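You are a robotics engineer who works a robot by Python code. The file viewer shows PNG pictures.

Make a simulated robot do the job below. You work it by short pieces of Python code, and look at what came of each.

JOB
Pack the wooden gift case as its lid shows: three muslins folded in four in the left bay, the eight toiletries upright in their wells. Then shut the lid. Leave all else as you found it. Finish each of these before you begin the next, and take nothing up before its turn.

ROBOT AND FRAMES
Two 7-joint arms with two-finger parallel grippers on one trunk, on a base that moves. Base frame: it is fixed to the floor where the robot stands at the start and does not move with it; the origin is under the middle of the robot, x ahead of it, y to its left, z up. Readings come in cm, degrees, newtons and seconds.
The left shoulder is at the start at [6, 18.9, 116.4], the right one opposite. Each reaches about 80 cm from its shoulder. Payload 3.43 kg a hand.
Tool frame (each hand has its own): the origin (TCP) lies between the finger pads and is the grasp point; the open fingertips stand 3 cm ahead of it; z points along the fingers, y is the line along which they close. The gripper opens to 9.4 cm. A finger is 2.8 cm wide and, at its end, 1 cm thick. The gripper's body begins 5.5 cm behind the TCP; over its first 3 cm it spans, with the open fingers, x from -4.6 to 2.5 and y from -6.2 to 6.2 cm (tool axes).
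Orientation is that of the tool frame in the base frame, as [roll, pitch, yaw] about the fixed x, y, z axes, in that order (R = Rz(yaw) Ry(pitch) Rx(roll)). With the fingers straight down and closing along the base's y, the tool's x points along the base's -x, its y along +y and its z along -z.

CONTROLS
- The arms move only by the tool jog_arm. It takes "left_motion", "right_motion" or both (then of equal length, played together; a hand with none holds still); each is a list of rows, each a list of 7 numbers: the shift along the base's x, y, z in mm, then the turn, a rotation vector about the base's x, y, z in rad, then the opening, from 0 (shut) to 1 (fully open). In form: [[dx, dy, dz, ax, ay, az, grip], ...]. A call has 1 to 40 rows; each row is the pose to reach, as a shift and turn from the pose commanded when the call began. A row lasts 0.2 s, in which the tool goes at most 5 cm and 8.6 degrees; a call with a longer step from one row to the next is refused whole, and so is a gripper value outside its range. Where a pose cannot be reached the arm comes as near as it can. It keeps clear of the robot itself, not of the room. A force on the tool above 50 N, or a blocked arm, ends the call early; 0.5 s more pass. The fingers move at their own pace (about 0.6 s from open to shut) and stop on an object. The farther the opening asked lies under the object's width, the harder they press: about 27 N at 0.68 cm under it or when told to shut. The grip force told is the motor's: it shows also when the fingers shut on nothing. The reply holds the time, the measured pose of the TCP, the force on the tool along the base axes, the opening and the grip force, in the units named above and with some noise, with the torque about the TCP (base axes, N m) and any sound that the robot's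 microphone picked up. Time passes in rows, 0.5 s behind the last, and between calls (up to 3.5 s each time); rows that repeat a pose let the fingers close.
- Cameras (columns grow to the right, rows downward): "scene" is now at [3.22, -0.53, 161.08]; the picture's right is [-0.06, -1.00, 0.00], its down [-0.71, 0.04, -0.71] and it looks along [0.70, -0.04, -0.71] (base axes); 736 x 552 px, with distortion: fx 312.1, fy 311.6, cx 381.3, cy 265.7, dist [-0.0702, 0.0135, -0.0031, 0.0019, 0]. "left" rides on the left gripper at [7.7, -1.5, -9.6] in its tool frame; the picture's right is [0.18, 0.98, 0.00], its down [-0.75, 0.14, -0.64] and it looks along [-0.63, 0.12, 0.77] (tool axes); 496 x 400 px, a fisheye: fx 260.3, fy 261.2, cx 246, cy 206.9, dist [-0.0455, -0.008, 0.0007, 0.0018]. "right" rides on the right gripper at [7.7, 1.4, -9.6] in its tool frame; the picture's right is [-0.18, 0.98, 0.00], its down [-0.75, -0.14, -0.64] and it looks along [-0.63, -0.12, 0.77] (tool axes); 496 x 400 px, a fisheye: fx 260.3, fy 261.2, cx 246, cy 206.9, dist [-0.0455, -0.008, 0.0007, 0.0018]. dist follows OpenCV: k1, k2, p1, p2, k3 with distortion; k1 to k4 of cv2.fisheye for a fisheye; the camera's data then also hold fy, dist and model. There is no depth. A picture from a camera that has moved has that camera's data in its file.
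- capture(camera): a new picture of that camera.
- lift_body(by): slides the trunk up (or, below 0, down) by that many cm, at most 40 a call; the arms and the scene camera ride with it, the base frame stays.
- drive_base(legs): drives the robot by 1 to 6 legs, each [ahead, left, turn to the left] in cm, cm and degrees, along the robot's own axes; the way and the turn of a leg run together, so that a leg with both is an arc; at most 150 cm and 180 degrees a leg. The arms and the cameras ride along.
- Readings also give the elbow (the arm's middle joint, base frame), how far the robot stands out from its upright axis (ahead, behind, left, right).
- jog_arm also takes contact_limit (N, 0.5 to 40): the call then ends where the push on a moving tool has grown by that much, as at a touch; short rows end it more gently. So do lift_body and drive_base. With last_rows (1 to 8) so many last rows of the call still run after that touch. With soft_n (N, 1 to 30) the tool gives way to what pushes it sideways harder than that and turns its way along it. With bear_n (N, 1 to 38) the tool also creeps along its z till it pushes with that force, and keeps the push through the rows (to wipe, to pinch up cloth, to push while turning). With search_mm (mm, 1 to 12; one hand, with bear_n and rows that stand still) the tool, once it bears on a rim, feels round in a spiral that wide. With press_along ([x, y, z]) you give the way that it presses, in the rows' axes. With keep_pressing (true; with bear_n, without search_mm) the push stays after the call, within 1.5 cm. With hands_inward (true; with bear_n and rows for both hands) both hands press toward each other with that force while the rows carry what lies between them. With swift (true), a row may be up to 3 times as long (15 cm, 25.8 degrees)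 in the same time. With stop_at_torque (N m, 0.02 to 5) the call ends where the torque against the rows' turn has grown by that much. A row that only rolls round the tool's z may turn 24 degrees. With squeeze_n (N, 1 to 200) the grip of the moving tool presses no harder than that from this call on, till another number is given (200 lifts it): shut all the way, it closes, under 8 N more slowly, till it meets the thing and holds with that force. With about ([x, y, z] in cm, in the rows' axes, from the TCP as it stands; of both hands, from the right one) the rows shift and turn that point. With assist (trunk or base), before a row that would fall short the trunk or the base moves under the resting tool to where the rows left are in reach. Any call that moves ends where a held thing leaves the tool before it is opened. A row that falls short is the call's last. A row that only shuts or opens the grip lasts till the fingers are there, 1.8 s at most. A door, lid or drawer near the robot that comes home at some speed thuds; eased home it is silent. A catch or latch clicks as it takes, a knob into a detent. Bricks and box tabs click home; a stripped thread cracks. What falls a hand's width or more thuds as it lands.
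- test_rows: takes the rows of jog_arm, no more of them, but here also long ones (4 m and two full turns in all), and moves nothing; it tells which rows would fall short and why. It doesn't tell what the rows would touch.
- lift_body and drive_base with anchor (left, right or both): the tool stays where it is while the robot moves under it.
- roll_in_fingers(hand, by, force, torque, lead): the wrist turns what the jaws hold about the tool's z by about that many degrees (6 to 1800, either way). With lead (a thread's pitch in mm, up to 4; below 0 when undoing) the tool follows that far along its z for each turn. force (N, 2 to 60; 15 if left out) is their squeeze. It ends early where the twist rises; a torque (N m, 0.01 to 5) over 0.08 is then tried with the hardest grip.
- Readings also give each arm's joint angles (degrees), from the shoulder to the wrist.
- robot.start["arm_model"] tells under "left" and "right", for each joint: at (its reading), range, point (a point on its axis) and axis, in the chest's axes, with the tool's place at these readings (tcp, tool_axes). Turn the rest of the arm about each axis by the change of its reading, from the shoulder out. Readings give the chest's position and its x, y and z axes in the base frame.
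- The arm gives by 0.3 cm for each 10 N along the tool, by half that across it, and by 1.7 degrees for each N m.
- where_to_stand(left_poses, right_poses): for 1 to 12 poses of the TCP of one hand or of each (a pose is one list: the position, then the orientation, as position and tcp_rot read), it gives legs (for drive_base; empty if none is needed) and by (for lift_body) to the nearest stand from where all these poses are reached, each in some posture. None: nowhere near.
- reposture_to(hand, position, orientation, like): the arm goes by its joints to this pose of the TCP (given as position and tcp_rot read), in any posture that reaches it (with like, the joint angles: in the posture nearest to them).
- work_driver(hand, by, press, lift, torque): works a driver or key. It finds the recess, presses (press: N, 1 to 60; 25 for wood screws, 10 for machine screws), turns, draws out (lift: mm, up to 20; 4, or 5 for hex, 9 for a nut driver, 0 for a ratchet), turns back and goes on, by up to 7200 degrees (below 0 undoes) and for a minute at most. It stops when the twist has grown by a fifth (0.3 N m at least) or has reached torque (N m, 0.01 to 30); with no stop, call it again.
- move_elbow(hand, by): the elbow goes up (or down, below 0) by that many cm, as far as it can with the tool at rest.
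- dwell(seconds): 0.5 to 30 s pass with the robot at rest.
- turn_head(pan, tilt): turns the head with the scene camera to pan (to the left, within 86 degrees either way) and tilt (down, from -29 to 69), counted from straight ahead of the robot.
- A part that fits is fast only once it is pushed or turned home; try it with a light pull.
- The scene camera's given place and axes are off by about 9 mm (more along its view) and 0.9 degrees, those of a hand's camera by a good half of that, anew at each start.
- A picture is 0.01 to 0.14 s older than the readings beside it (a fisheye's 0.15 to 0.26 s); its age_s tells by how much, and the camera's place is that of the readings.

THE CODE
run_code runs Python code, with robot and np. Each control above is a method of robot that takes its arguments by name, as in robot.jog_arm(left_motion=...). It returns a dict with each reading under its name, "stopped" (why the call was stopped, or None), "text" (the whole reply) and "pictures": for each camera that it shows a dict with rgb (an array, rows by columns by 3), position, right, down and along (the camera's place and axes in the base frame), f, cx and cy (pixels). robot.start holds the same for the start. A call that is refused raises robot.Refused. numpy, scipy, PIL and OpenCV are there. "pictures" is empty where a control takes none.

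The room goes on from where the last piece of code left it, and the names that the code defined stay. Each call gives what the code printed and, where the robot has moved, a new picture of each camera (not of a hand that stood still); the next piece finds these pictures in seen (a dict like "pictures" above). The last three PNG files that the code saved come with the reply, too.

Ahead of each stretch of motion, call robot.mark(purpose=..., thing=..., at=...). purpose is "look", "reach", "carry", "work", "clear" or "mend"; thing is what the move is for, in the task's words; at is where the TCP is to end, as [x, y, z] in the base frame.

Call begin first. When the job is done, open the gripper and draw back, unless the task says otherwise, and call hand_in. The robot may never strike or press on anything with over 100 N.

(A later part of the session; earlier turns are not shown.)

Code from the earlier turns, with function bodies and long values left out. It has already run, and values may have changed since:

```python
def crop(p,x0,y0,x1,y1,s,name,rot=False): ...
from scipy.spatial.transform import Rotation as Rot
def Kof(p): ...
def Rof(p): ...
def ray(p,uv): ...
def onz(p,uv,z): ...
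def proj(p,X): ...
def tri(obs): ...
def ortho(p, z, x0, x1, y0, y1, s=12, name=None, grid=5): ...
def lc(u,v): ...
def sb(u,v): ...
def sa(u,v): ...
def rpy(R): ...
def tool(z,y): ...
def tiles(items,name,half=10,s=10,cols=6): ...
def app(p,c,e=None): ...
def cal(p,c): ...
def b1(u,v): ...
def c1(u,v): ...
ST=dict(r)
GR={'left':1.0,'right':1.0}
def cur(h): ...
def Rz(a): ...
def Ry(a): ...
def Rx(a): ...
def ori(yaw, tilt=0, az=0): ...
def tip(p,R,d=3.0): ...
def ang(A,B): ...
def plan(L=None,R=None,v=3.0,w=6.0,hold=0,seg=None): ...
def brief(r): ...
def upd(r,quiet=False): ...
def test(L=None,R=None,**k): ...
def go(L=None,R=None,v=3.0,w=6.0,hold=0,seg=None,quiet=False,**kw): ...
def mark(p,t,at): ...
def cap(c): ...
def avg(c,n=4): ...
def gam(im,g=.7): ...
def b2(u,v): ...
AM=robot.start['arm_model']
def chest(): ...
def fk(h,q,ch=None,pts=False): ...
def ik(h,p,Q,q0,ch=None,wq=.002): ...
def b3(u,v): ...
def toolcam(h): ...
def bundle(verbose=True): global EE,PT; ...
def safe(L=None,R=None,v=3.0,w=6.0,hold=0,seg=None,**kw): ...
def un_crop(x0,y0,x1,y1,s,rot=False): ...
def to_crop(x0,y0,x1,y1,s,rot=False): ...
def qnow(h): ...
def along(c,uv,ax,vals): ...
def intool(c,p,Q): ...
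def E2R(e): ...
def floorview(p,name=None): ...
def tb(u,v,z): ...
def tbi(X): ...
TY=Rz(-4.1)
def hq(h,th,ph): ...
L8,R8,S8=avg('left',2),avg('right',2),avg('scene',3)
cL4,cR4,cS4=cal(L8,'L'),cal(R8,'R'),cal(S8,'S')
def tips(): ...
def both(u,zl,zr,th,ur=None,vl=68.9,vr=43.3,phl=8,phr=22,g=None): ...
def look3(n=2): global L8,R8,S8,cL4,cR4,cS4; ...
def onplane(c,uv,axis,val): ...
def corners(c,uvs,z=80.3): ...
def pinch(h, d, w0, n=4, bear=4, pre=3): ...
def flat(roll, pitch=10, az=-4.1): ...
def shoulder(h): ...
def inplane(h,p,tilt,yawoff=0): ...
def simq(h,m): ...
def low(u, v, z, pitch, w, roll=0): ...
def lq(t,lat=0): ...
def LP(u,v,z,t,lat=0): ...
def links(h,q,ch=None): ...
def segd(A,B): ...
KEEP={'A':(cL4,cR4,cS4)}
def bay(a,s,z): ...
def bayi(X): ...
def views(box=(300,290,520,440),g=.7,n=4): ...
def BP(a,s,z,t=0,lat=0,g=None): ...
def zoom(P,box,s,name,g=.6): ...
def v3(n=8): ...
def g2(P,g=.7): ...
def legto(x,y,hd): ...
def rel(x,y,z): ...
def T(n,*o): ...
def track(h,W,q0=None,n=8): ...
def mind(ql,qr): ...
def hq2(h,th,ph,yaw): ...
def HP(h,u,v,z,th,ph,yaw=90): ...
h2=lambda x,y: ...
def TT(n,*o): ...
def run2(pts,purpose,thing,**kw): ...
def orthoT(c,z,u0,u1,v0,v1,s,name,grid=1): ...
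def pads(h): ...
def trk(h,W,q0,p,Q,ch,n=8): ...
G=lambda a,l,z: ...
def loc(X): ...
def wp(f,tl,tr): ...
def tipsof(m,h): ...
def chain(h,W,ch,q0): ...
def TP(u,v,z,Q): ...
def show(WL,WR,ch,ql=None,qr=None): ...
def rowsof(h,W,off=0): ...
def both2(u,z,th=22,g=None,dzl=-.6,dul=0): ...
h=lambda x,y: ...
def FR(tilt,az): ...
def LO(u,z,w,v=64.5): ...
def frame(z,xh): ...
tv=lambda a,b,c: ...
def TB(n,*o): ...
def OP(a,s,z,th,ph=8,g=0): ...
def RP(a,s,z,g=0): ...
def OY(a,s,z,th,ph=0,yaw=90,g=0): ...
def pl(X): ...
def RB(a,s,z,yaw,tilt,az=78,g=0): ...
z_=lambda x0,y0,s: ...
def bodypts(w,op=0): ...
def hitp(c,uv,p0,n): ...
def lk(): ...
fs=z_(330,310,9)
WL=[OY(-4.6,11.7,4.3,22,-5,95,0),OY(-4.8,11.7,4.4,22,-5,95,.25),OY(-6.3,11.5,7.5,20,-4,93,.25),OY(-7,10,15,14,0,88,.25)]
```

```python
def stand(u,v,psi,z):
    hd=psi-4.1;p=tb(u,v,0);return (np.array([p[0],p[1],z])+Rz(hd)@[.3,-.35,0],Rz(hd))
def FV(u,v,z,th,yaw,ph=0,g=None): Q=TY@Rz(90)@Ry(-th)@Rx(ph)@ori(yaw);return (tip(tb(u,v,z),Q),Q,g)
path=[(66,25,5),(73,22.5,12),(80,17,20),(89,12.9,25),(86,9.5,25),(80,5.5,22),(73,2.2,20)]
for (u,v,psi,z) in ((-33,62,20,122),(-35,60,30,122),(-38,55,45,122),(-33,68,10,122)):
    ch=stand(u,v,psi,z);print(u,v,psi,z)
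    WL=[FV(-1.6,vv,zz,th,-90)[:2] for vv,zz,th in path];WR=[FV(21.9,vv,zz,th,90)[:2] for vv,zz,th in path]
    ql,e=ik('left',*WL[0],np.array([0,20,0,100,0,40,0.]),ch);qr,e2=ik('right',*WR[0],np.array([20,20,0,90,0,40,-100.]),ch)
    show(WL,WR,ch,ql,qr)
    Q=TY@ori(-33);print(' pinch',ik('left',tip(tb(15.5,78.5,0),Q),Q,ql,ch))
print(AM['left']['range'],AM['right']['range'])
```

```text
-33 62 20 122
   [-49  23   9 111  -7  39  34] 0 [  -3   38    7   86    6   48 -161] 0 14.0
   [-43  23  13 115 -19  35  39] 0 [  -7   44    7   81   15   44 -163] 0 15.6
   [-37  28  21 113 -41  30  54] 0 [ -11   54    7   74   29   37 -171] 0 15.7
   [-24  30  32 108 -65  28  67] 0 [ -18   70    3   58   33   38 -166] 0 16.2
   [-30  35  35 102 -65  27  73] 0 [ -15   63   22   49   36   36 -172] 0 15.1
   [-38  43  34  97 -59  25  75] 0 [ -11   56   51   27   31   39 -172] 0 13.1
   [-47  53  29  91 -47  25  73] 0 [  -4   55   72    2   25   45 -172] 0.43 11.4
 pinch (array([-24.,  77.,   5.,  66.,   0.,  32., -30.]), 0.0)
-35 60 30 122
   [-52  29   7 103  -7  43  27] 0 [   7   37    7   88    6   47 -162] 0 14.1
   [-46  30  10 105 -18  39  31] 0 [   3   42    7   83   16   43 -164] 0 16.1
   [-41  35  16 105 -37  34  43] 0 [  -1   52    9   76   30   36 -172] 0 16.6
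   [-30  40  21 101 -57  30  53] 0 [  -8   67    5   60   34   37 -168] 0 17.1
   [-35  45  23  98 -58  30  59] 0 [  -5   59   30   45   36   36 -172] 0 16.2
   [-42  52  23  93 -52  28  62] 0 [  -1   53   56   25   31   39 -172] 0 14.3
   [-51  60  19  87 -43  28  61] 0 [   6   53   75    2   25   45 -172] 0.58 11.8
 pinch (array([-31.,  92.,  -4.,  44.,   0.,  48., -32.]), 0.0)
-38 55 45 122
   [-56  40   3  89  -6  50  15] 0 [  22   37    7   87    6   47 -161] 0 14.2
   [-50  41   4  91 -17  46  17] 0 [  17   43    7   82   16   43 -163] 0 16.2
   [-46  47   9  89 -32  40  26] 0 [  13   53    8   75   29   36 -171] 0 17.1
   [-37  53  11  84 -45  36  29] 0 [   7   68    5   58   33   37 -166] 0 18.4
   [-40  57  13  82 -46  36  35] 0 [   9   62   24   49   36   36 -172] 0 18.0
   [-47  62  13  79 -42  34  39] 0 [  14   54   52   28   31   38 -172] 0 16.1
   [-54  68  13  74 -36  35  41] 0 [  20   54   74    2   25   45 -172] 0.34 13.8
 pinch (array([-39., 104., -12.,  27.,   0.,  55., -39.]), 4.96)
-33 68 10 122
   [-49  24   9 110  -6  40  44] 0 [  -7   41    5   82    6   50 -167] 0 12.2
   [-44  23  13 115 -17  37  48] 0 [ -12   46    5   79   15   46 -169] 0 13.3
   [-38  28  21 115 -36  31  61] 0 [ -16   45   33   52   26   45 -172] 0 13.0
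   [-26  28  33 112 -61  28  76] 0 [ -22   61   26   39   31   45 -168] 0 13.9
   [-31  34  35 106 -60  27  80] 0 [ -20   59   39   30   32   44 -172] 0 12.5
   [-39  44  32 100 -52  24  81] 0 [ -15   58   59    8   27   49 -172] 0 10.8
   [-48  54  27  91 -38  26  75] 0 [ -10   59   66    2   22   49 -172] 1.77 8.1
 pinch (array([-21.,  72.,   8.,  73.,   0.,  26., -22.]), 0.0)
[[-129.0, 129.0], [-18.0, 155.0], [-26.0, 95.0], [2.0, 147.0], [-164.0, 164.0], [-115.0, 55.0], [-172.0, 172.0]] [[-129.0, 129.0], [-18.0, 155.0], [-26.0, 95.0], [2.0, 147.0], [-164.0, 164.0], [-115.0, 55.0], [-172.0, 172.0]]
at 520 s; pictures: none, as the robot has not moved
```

```python
def summ(WL,WR,ch,ql,qr):
    a=chain('left',WL,ch,ql);b=chain('right',WR,ch,qr)
    d=[segd(links('left',x,ch),links('right',y,ch))[0] for (x,e),(y,f) in zip(a,b)]
    return max(e for x,e in a),max(e for x,e in b),min(d),a[-1][0].astype(int),b[0][0].astype(int),b[-1][0].astype(int)
for (u,v,psi,z) in ((-36,55,45,122),(-33,48,60,122),(-30,45,75,122),(-33,48,60,114)):
    ch=stand(u,v,psi,z);print(u,v,psi,z)
    for yr,q0 in ((90,[20,20,0,90,0,40,-100.]),(90,[20,50,10,100,-150,-45,10.]),(90,[20,50,10,100,150,-45,10.]),(-90,[20,20,0,90,0,40,0.])):
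        WL=[FV(-1.6,vv,zz,th,-90,-4)[:2] for vv,zz,th in path];WR=[FV(21.9,vv,zz,th,yr,6)[:2] for vv,zz,th in path]
        ql,e=ik('left',*WL[0],np.array([-40,20,0,100,0,40,0.]),ch);qr,e2=ik('right',*WR[0],np.array(q0),ch)
        print('  ',yr,*summ(WL,WR,ch,ql,qr))
```

```text
-36 55 45 122
   90 0 0.54 14.3 [-55  61  20  80 -50  27  56] [  22   38    7   86    9   53 -162] [  20   55   72    2   26   51 -172]
   90 0 2.79 14.2 [-55  61  20  80 -50  27  56] [  24   47  -12  100 -164  -49   10] [  21   77   -4   82 -136  -31  -16]
   90 0 12.76 12.3 [-55  61  20  80 -50  27  56] [ 14  44 -12 108 164 -38  43] [ 21  80 -11  85  44  30 164]
   -90 0 0 14.2 [-55  61  20  80 -50  27  56] [22 39  6 87  9 53 18] [ 21  67  17  68  41  32 -13]
-33 48 60 122
   90 0 0 16.2 [-57  60  23  76 -53  25  46] [  32   32   10   95   10   48 -159] [  30   46   84    4   29   46 -172]
   90 0 2.13 15.7 [-57  60  23  76 -53  25  46] [  33   42  -12  109 -164  -44   15] [  30   74   -4   91 -123  -24  -25]
   90 0 11.48 14.2 [-57  60  23  76 -53  25  46] [ 24  40 -12 117 164 -33  49] [ 30  75  -7  93  57  24 155]
   -90 0 0 16.3 [-57  60  23  76 -53  25  46] [32 32  8 95 10 47 21] [ 30  61  23  75  52  26 -19]
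-30 45 75 122
   90 0 0.96 15.0 [-63  63  21  74 -53  23  37] [  47   24   13  104   11   43 -160] [  45   36   95    6   29   43 -172]
   90 0 1.62 14.6 [-63  63  21  74 -53  23  37] [  49   37  -12  119 -164  -39   14] [  46   67    4   99 -106  -21  -44]
   90 0 10.17 13.3 [-63  63  21  74 -53  23  37] [ 39  35 -12 127 164 -28  50] [ 46  70  -2 102  75  21 135]
   -90 0 0 14.9 [-63  63  21  74 -53  23  37] [ 47  25  11 105  11  42  19] [ 46  54  31  81  65  23 -34]
-33 48 60 114
   90 0 1.27 15.3 [-57  50  17  88 -46  28  38] [  32   33  -12  105    9   55 -157] [  30   27   80   27   29   45 -172]
   90 0 3.27 15.6 [-57  50  17  88 -46  28  38] [  34   34  -12  104 -164  -57   16] [  30   58    2   96 -132  -28  -15]
   90 0 12.35 13.7 [-57  50  17  88 -46  28  38] [ 22  31 -12 112 164 -47  48] [ 30  64 -10 102  49  28 164]
   -90 0 1.27 15.3 [-57  50  17  88 -46  28  38] [ 32  33 -12 105   9  55  23] [ 30  58   2  96  48  28 -15]
at 520 s; pictures: none, as the robot has not moved
```

```python
ch=stand(-33,48,60,130)
Q=TY@ori(147)
for z in (14,0):
    print(ik('right',tip(tb(15.5,78.5,z),Q),Q,np.array([30,50,10,80,10,40,-110.]),ch))
p=tb(-33,48,0);leg=legto(p[0],p[1],55.9);print(p,leg)
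mark('reach','white muslin',tb(15.5,78.5,17))
r=robot.drive_base(legs=[leg]);upd(r)
tips();print(tbi([*ST['robot x, y, heading'][:2],80]))
```

```text
(array([ 10.,  58.,  15.,  80.,  -0.,  27., -97.]), 0.0)
(array([ 10.,  83.,  13.,  61.,  -0.,  23., -97.]), 0.0)
[-0.70333906 33.63371699 80.        ] [-4.5, 20.5, 60.1]
left [25.59, 66.57, 97.85] [-165.7, 0.5, -36.4] F [-0.1, -0.2, -0.3] w 2.4 0.0 q [-35.3, 20.7, 77.8, 50.5, -23.8, 20.7, 144.8]
right [42.27, 48.63, 103.24] [141.7, 1.2, -125.1] F [-0.3, 0.1, -0.5] w 1.14 0.1 q [34.4, 49.9, 10.0, 108.7, -132.4, -45.1, 101.5]
t 523.0 base [-0.97, 33.65, 55.4] stopped None ['stops so far: 2, the hardest at 50 N']
left tip [-8.8 83.4 14.9]
right tip [ 7.2 67.  20.9]
[-33.3  48.    0. ]
at 523 s; pictures: scene, right, left
```

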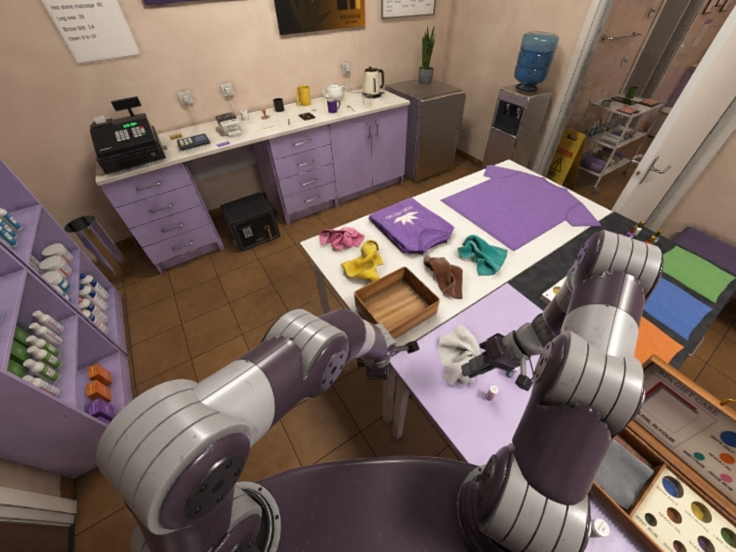

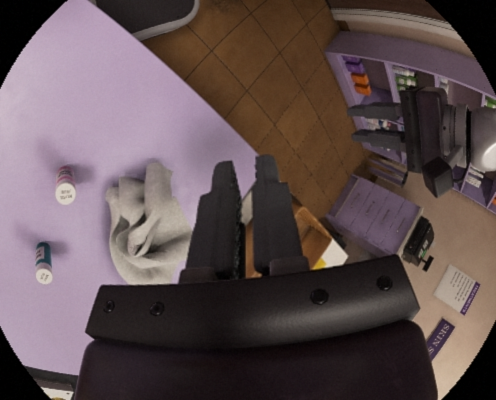

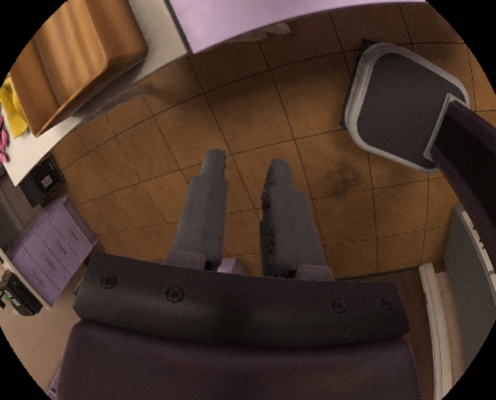

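```python
look3(6)
zoom(S8,(425,315,505,400),11,'s.png',1.0);zoom(R8,(95,145,215,295),6,'r.png',1.0)
orthoT(cS4,0.2,4,36,62,92,30,'w0.png',2)
```

```text
at 523 s; pictures: s.png, r.png, w0.png
```

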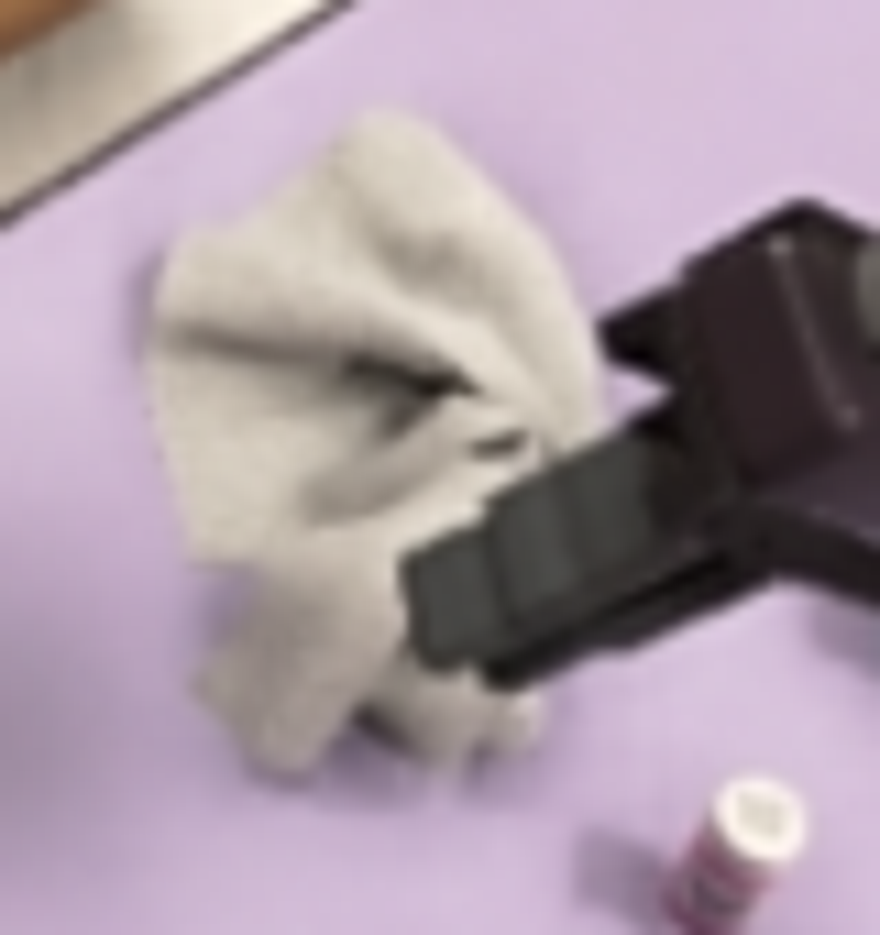

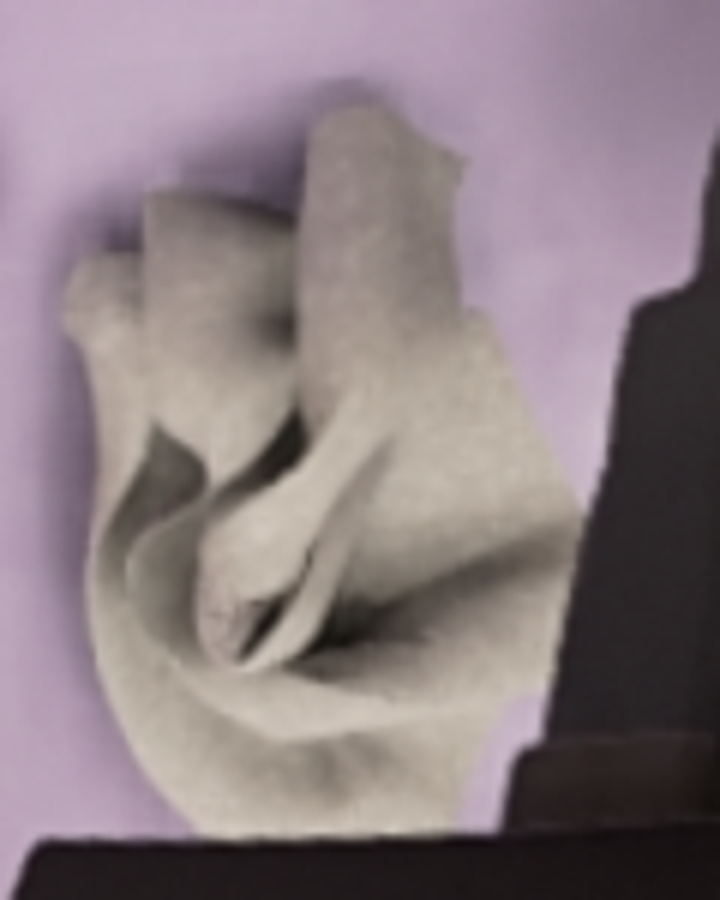

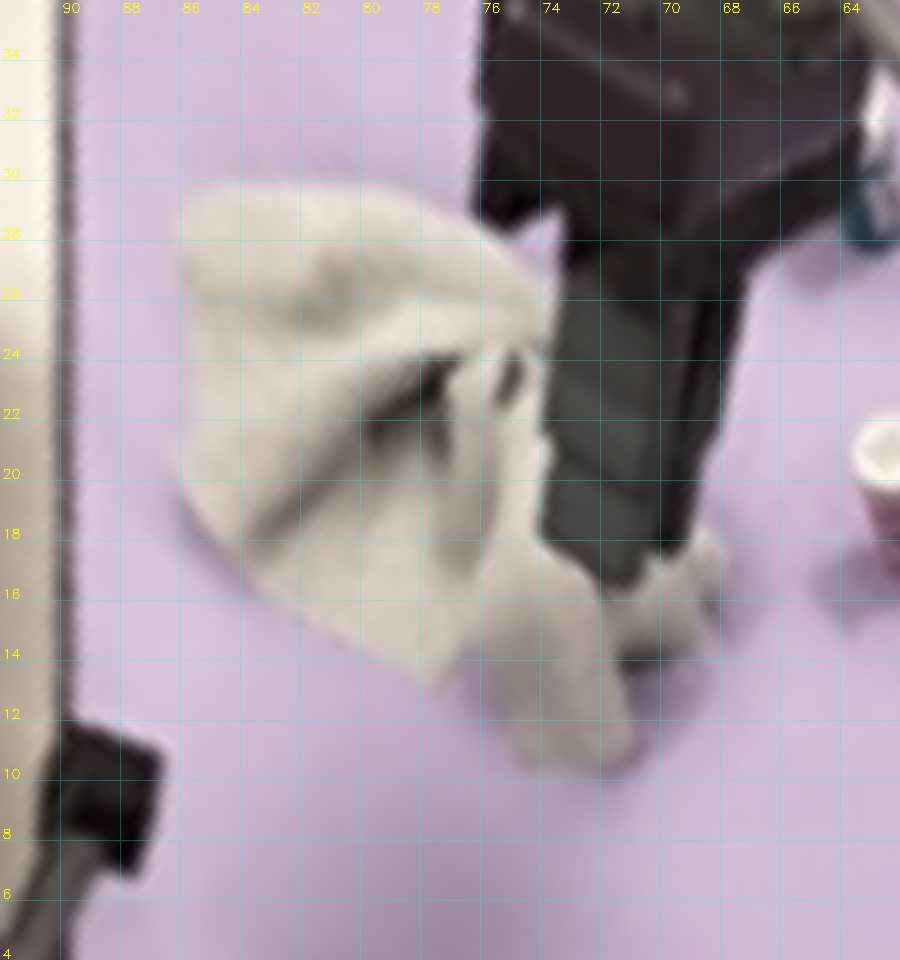

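```python
Q=TY@ori(150);P=tip(tb(15.2,79.7,12),Q)
q1,e=ik('right',P,Q,np.array([10,60,15,78,0,27,-100.]));q0=qnow('right');print(q1,e)
for f in np.linspace(0,1,7):
    q=q0+(q1-q0)*f;p,R=fk('right',q);print(tbi(p+3*R[:,2]),tbi(p+R@[7.7,1.4,-9.6]),mind(qnow('left'),q)[0])
print(Rot.from_matrix(Q).as_euler('xyz',degrees=True))
```

```text
[  8.  62.  14.  75.  -0.  28. -98.] 0.0
[ 7.2 66.9 21. ] [ 8.8 56.7 31.6] 27.4
[14.3 73.2 18.5] [13.7 61.  26.9] 28.8
[20.6 76.7 17.2] [18.9 64.1 24.8] 29.6
[24.5 77.9 16.2] [22.6 66.1 25. ] 28.7
[25.1 77.9 15. ] [24.  68.  25.9] 27.7
[21.9 78.3 13.6] [23.5 70.8 26.2] 26.4
[15.5 80.3 12.5] [21.4 75.  25.1] 24.7
[180.    0.  -34.1]
at 523 s; pictures: none, as the robot has not moved
```

```python
mark('reach','white muslin',P)
r=robot.reposture_to(hand='right',position=P.round(2).tolist(),orientation=[180,0,-34.1],like=q1.tolist());upd(r)
look3(6)
zoom(R8,(130,30,370,290),4,'r.png',1.0)
orthoT(cR4,0.2,6,26,70,90,45,'w0.png',1);orthoT(cS4,0.2,6,26,70,90,45,'w1.png',1)
```

```text
left [25.48, 66.64, 97.84] [-165.7, 0.5, -36.4] F [-0.2, 0.0, -0.2] w 2.4 0.0 q [-35.3, 20.2, 77.9, 50.8, -23.8, 20.8, 144.8]
right [49.67, 61.79, 94.96] [179.9, -0.2, -34.3] F [0.1, 0.0, -0.7] w 1.14 0.0 q [8.3, 69.8, -2.4, 86.4, -0.5, 26.2, -98.0]
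t 527.0 base [-0.96, 33.65, 55.4] stopped None ['stops so far: 2, the hardest at 50 N']
at 527 s; pictures: scene, right, r.png, w0.png, w1.png
```

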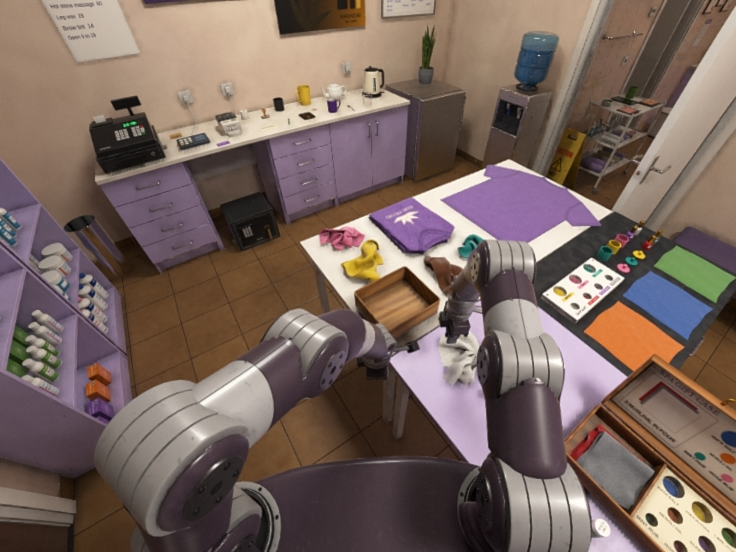

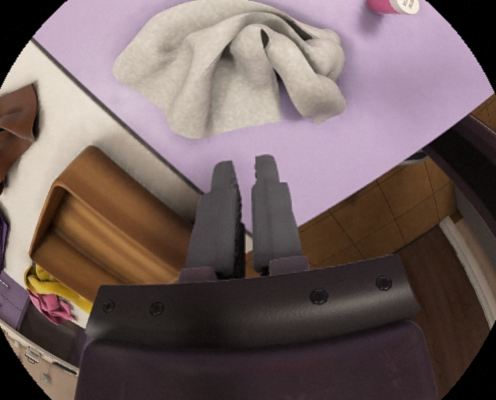

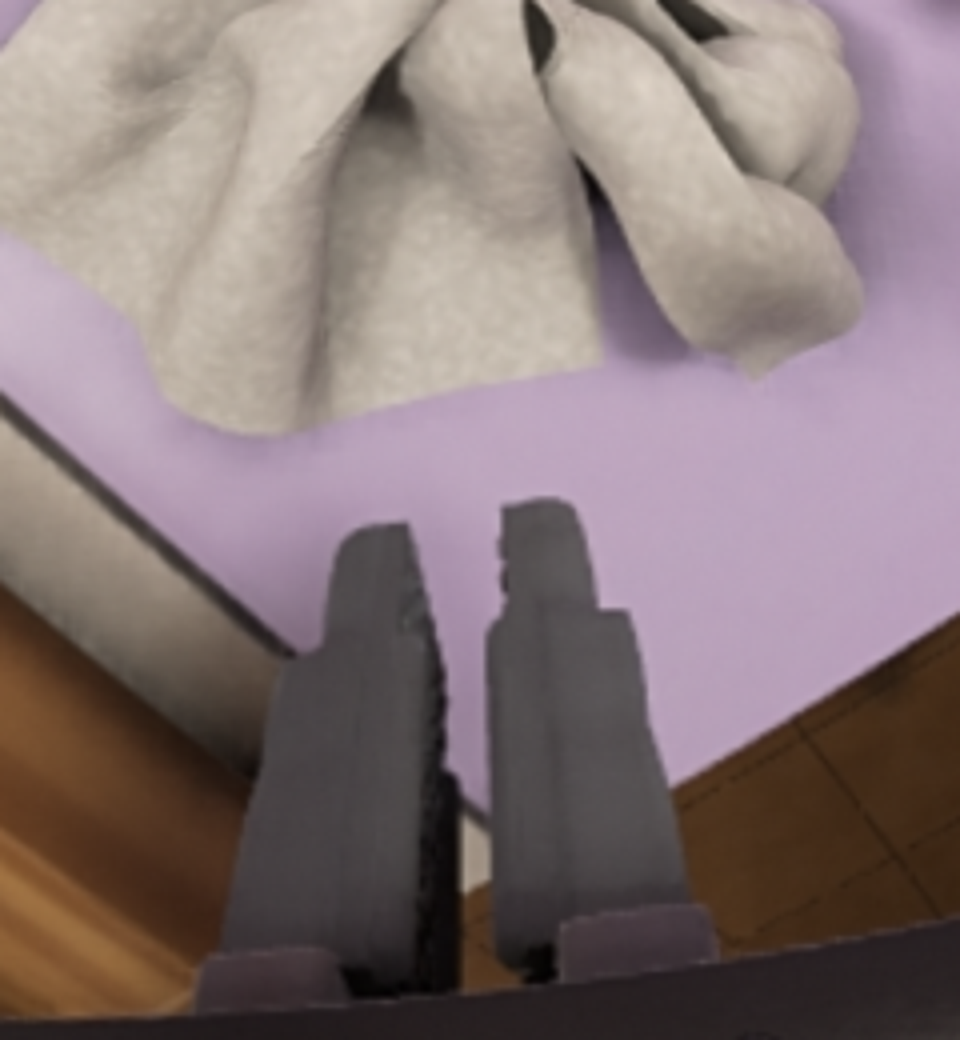

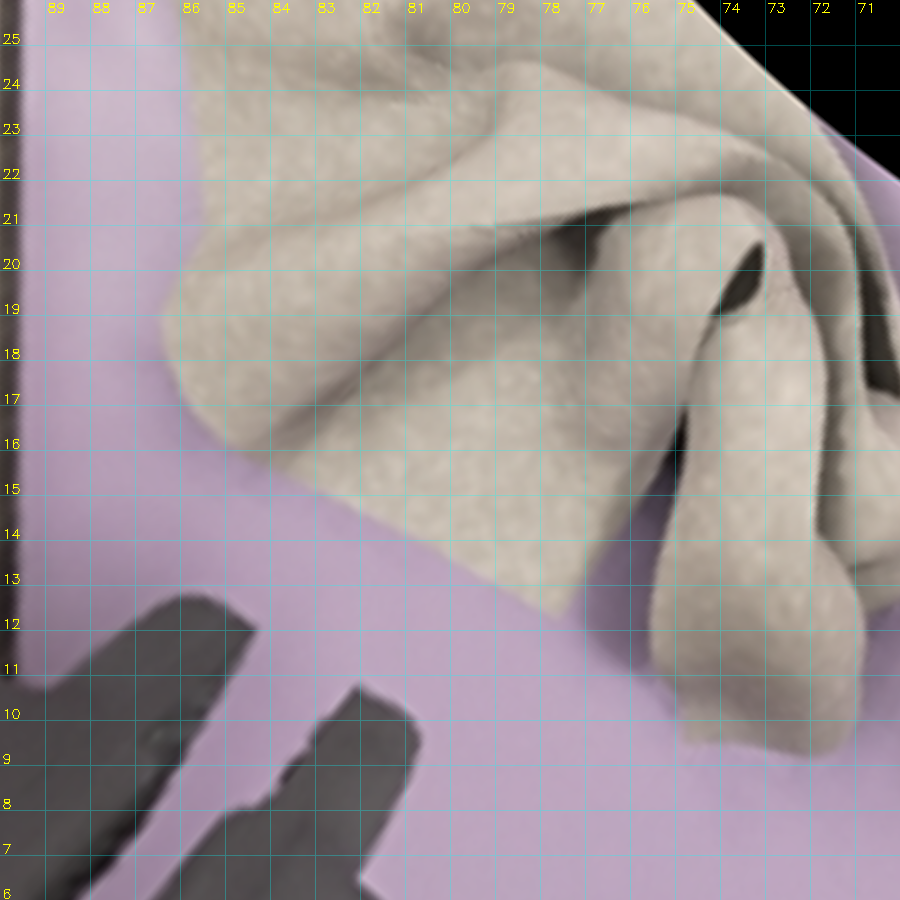

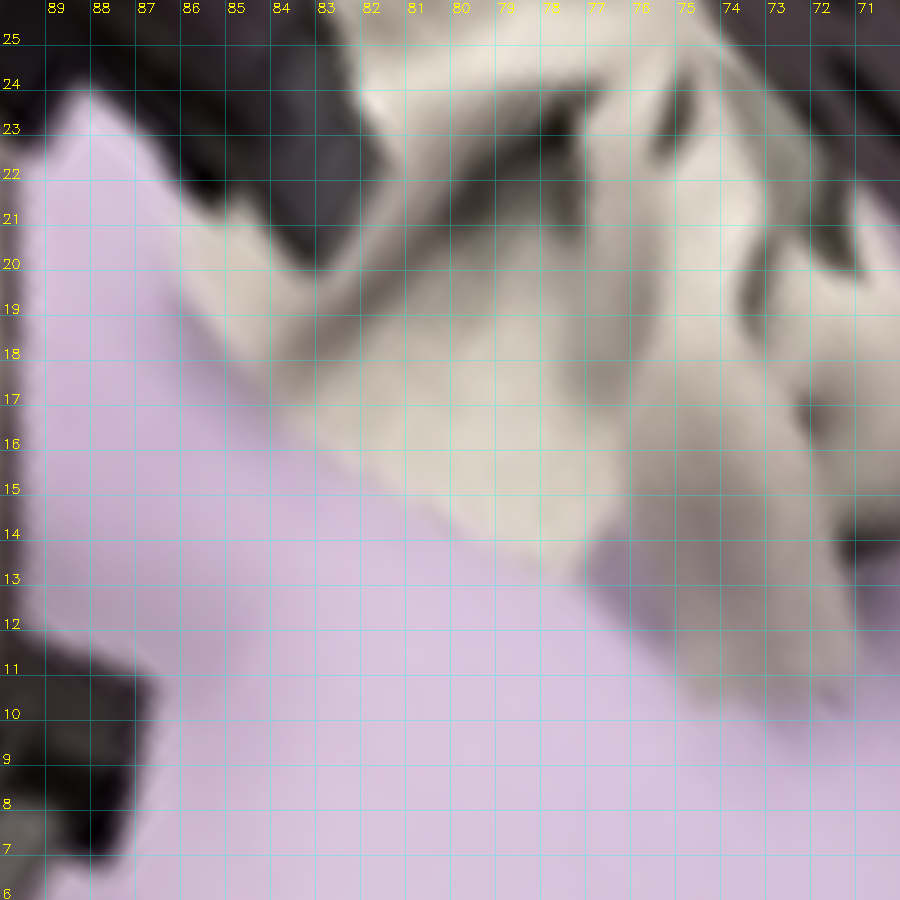

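```python
Q=TY@ori(153);P=tip(tb(14.6,79.55,1.2),Q)
mark('reach','white muslin',P)
safe(R=[(P,Q,.47)],v=2.5)
look3(6)
zoom(R8,(150,60,370,230),5,'r.png',1.0)
orthoT(cR4,0.4,8,22,72,86,60,'w0.png',1)
for y in (-2.2,2.2): print([tbi(cur('right')[0]+Q@[x,y,3]) for x in (-1.4,1.4)])
```

```text
left [25.47, 66.63, 97.84] [-165.7, 0.5, -36.4] F [-0.2, 0.0, -0.2] w 2.4 0.0 q [-35.3, 20.2, 77.9, 50.9, -23.8, 20.8, 144.8]
right [49.01, 61.68, 84.17] [-179.9, 0.0, -31.1] F [-0.1, 0.3, -0.6] w 4.44 0.1 q [7.8, 86.7, -0.7, 71.6, 0.0, 22.2, -101.3]
t 528.5 base [-0.96, 33.65, 55.4] stopped None ["right joints allow a turn about the tool's z of: [270.0, -70.0]", 'stops so far: 2, the hardest at 50 N']
[array([14.3, 82.1,  1.2]), array([16.8, 80.8,  1.2])]
[array([12.3, 78.2,  1.2]), array([14.8, 76.9,  1.2])]
at 528 s; pictures: scene, right, r.png, w0.png
```

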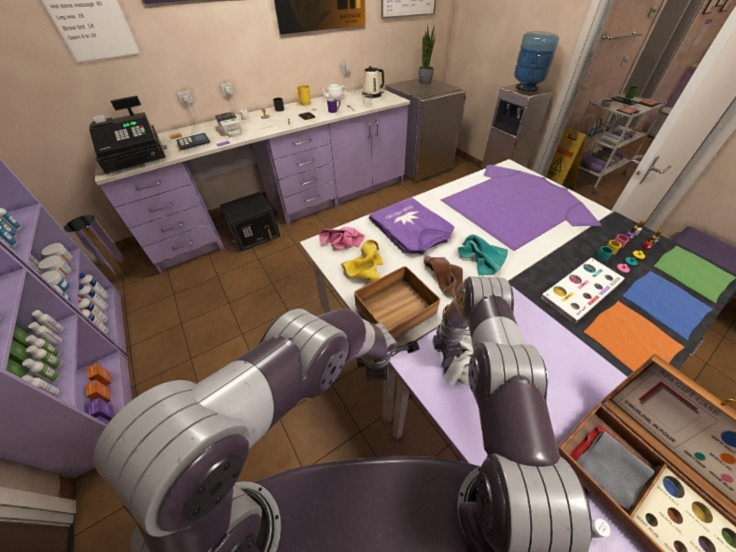

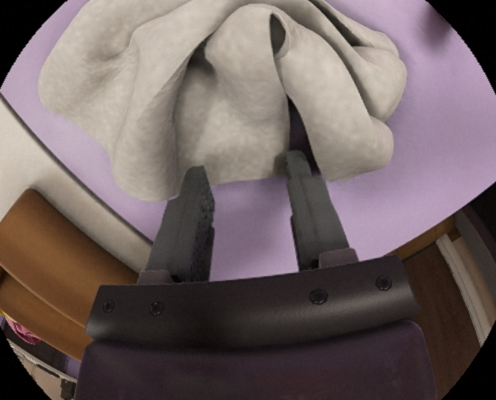

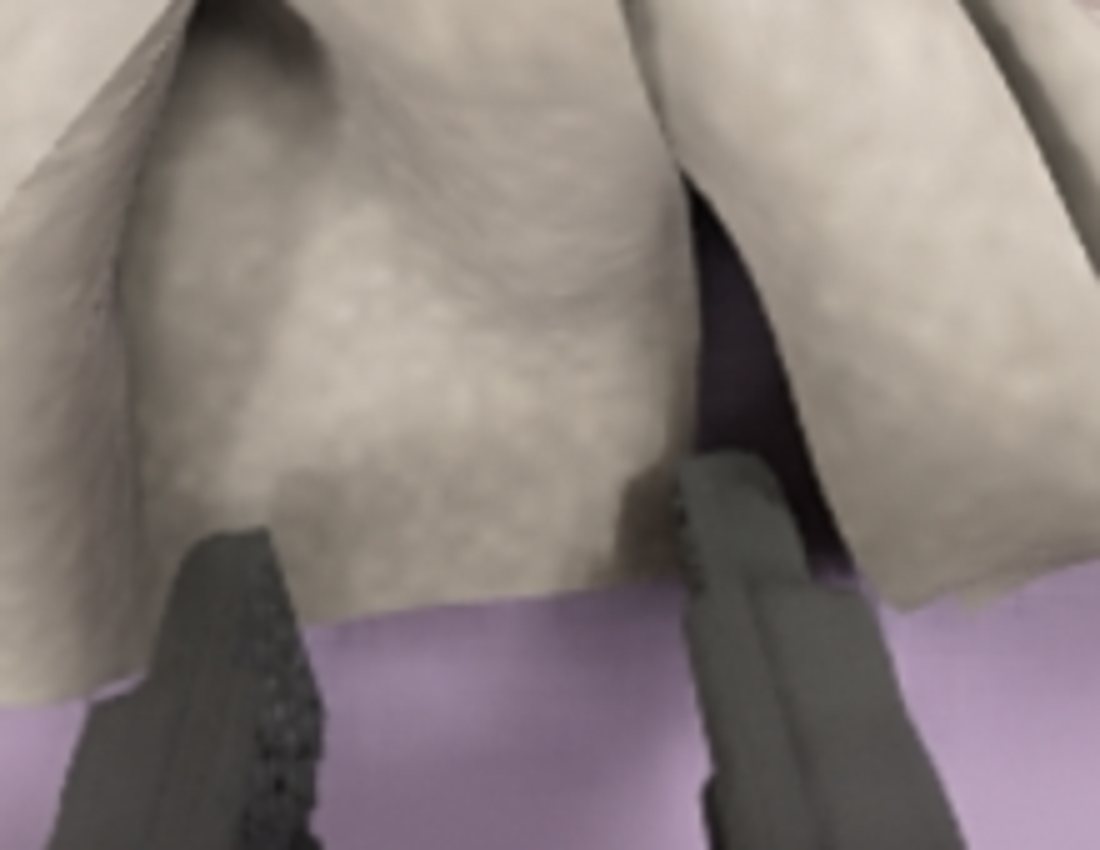

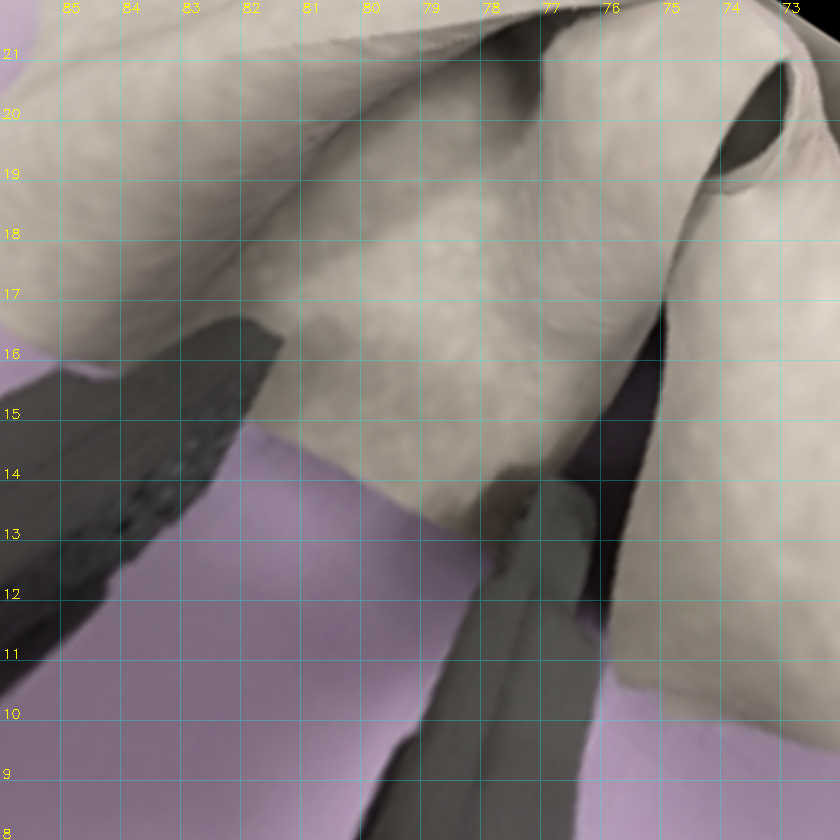

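```python
d=(0.12*(TY@[np.cos(np.radians(63)),np.sin(np.radians(63)),0])*10).round(2)
mark('reach','white muslin',tb(14.6,79.6,3.2))
rows=[[d[0],d[1],-7,0,0,0,.47]]*5+[[d[0],d[1],-7,0,0,0,0]]*2
r=robot.jog_arm(right_motion=rows,bear_n=8);GR['right']=0;upd(r)
look3(4);zoom(R8,(150,60,370,230),5,'r.png',1.0)
```

```text
left [25.46, 66.64, 97.84] [-165.7, 0.5, -36.4] F [-0.2, -0.2, -0.3] w 2.4 0.1 q [-35.3, 20.3, 77.8, 50.8, -23.7, 20.8, 144.7]
right [49.17, 61.95, 83.4] [-179.8, 0.0, -30.9] F [0.5, 0.5, 7.2] w 0.54 2.0 q [7.8, 88.6, -0.9, 69.0, 0.1, 23.0, -101.5]
t 535.0 base [-0.96, 33.65, 55.4] stopped None ["right joints allow a turn about the tool's z of: [270.0, -70.0]", 'stops so far: 2, the hardest at 50 N']
at 535 s; pictures: scene, right, r.png
```

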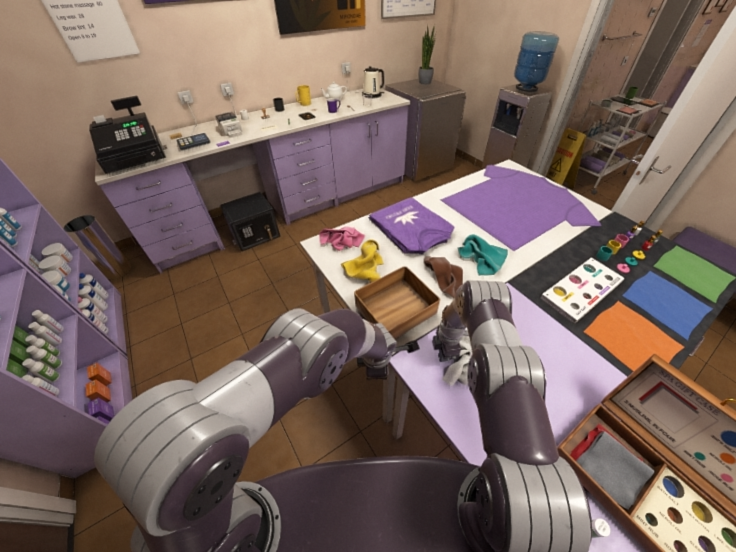

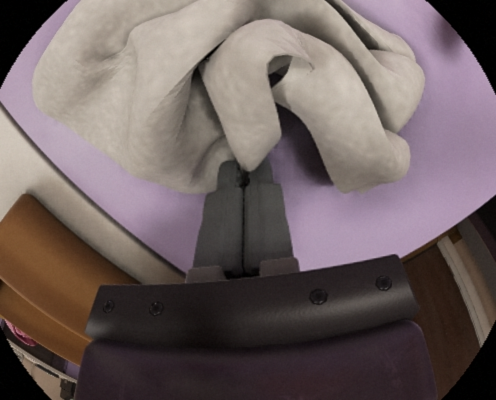

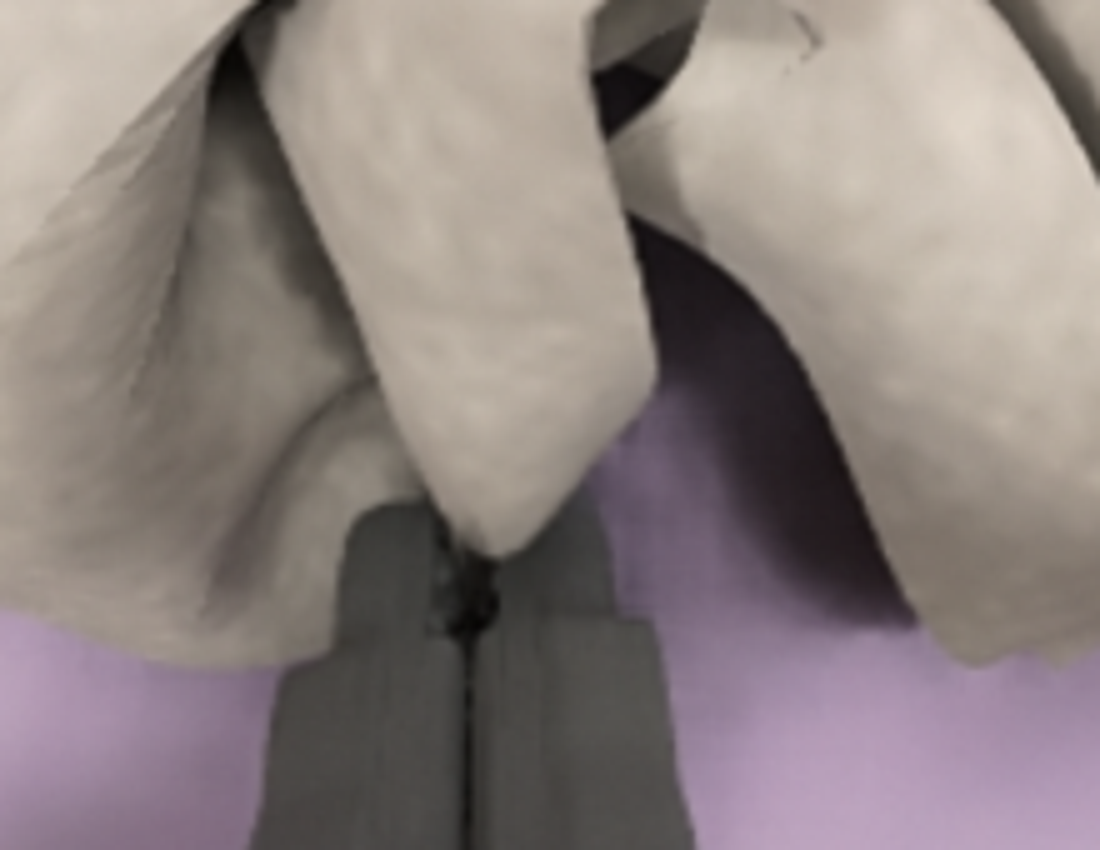

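```python
def TQ(u,v,z,yaw,tilt=0,az=0,g=None): Q=TY@ori(yaw,tilt,az);return (tip(tb(u,v,z),Q),Q,g)
WR=[TQ(15,79,10,150),TQ(16,77.5,24,120),TQ(16,76,36,65),TQ(16,75,43,10)]
WL=[TQ(-10,82,17,125,20,45,.25),TQ(-11,80,19,90,32,25,.3),TQ(-11,78,21,45,45,10,.35),TQ(-9,76,22,0,55,0,.4)]
show([w[:2] for w in WL],[w[:2] for w in WR],chest())
print(robot.test_rows(**plan(L=WL,R=WR,v=2.5,w=7))['text'])
```

```text
[-36   7  87  58 -37  12 136] 0 [  9  72   0  84   0  24 -99] 0 25.4
   [ -34   -9   95   66 -107    1  172] 2.76 [ 11  52  -4  97   0  35 -71] 0 28.8
   [ -42  -18   95   76 -144    9  172] 8.62 [ 12  39  -9 100   0  50 -17] 0 27.0
   [ -53   -9   95   85 -164   44  165] 9.97 [ 13  32 -12 103   0  55  37] 1.61 24.6
left hand would fall short: row 9, 10, 11, 12, 13, 14, 15, 16, 17, 18, 19, 20, 21, 22, 23, 24, 25, 26, 27 (row 9: joint 3, 7 at its end (1 is at the shoulder); short by 0.6 cm and 7.0 degrees; another posture of the arm reaches the last pose; with assist the robot looks for a place from which the rows are in reach)
right hand would fall short: row 23, 24, 25, 26, 27 (row 23: joint 6 at its end (1 is at the shoulder); short by 0.5 cm and 3.0 degrees; the last pose is in reach with the trunk moved by 5.0 cm; with assist the robot looks for a place from which the rows are in reach)
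at 535 s; pictures: scene
```

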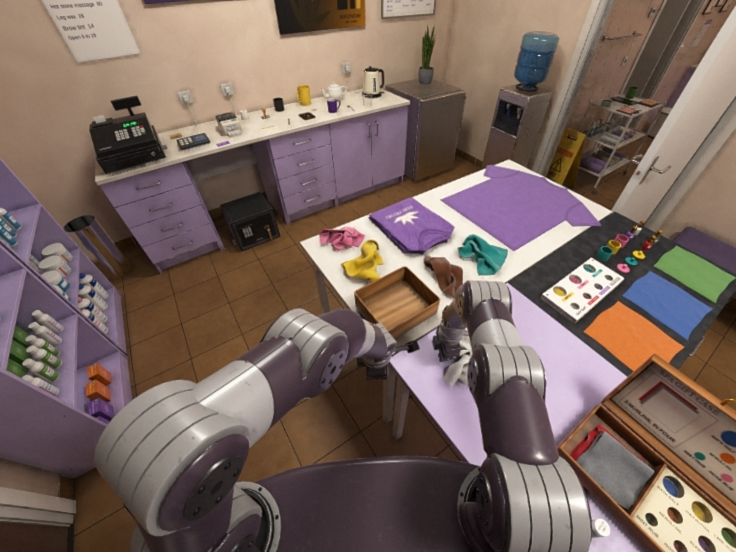

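```python
WR=[TQ(15,79,10,150),TQ(16,77.5,24,120,5,30),TQ(17,76,36,65,14,30),TQ(18,75,43,10,20,25)]
for WL in ([TQ(-10,82,17,110,8,45,.25),TQ(-11,80,19,60,8,25,.3),TQ(-11,78,21,15,20,10,.35),TQ(-8,76,22,0,45,0,.4),TQ(8,75,20,0,55,0,.4)],
           [TQ(-10,82,17,110,8,45,.25),TQ(-11,80,19,70,8,25,.3),TQ(-11,76,21,35,20,20,.35),TQ(-8,72,22,25,45,25,.4),TQ(8,75,20,25,55,25,.4)]):
    show([w[:2] for w in WL],[w[:2] for w in WR+WR[-1:]],chest());print()
for az in (0,25,45):
  for q0 in ([-30,30,20,100,-90,45,100],[-30,50,20,100,70,-50,-50]):
    print(az,ik('left',*TQ(12,75,20,az,55,az)[:2],np.array(q0,float)))
```

```text
[-33  20  69  62  -6  22  89] 0 [  9  72   0  84   0  24 -99] 0 25.0
   [-33  13  69  69   1  21  33] 0 [ 10  49  -2 101  -4  27 -67] 0 27.1
   [-33 -11  94  65  24  14 -34] 0 [ 11  31  -6 112  -9  30  -8] 0 29.9
   [ -28   -9   95   76  134   31 -162] 0.01 [ 11  24 -10 114 -14  34  50] 0 32.3
   [ -40   27   82   43  147   29 -161] 0 [ 11  24 -10 114 -14  34  50] 0 27.8

   [-33  20  69  62  -6  22  89] 0 [  9  72   0  84   0  24 -99] 0 25.0
   [-33  13  70  69   1  21  43] 0 [ 10  49  -2 101  -4  27 -67] 0 27.2
   [-39  -4  80  79   4   5  10] 0 [ 11  31  -6 112  -9  30  -8] 0 27.3
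   [-54  -1  83  90  23 -37  -5] 0 [ 11  24 -10 114 -14  34  50] 0 23.5
   [-53  32  68  58  27 -35 -12] 0 [ 11  24 -10 114 -14  34  50] 0 21.6

0 (array([ -49.,   35.,   95.,    2., -164.,    3.,  158.]), 5.27)
0 (array([-42.,  62.,  11.,  91., -22., -41.,   7.]), 0.0)
25 (array([ -54.,   52.,   31.,   77., -154.,   37.,  170.]), 0.0)
25 (array([-54.,  58.,  20.,  85.,  25., -39.,  -9.]), 0.0)
45 (array([ -61.,   58.,   28.,   68., -113.,   40.,  150.]), 0.0)
45 (array([-61.,  63.,  16.,  77.,  65., -41., -27.]), 0.0)
at 535 s; pictures: none, as the robot has not moved
```

```python
WL=[TQ(-10,82,17,110,8,45,.25),TQ(-10,80,19,70,8,25,.3),TQ(-9,76,21,35,20,18,.35),TQ(-6,72,22,20,45,20,.4)]
mark('carry','white muslin',WR[-1][0])
safe(L=WL,R=WR,v=2.5,w=7,hold=2)
views((400,260,540,400),.9,4)
zoom(S8,(400,260,540,400),7,'s.png',.9)
```

```text
left [25.92, 55.03, 104.1] [-179.8, 44.9, -164.1] F [0.0, 0.1, -0.2] w 3.6 0.1 q [-51.4, 1.1, 80.8, 87.7, 14.3, -34.9, -3.5]
right [51.12, 56.38, 125.44] [174.6, 19.5, -174.9] F [-0.2, 0.2, -1.0] w 0.18 27.4 q [10.8, 19.6, -1.8, 110.9, -14.8, 33.5, 49.8]
t 541.0 base [-0.97, 33.65, 55.4] stopped None ["left joints allow a turn about the tool's z of: [170.0, -180.0]", "right joints allow a turn about the tool's z of: [120.0, -220.0]", 'stops so far: 2, the hardest at 50 N']
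at 541 s; pictures: scene, right, left, l.png, r.png, s.png
```

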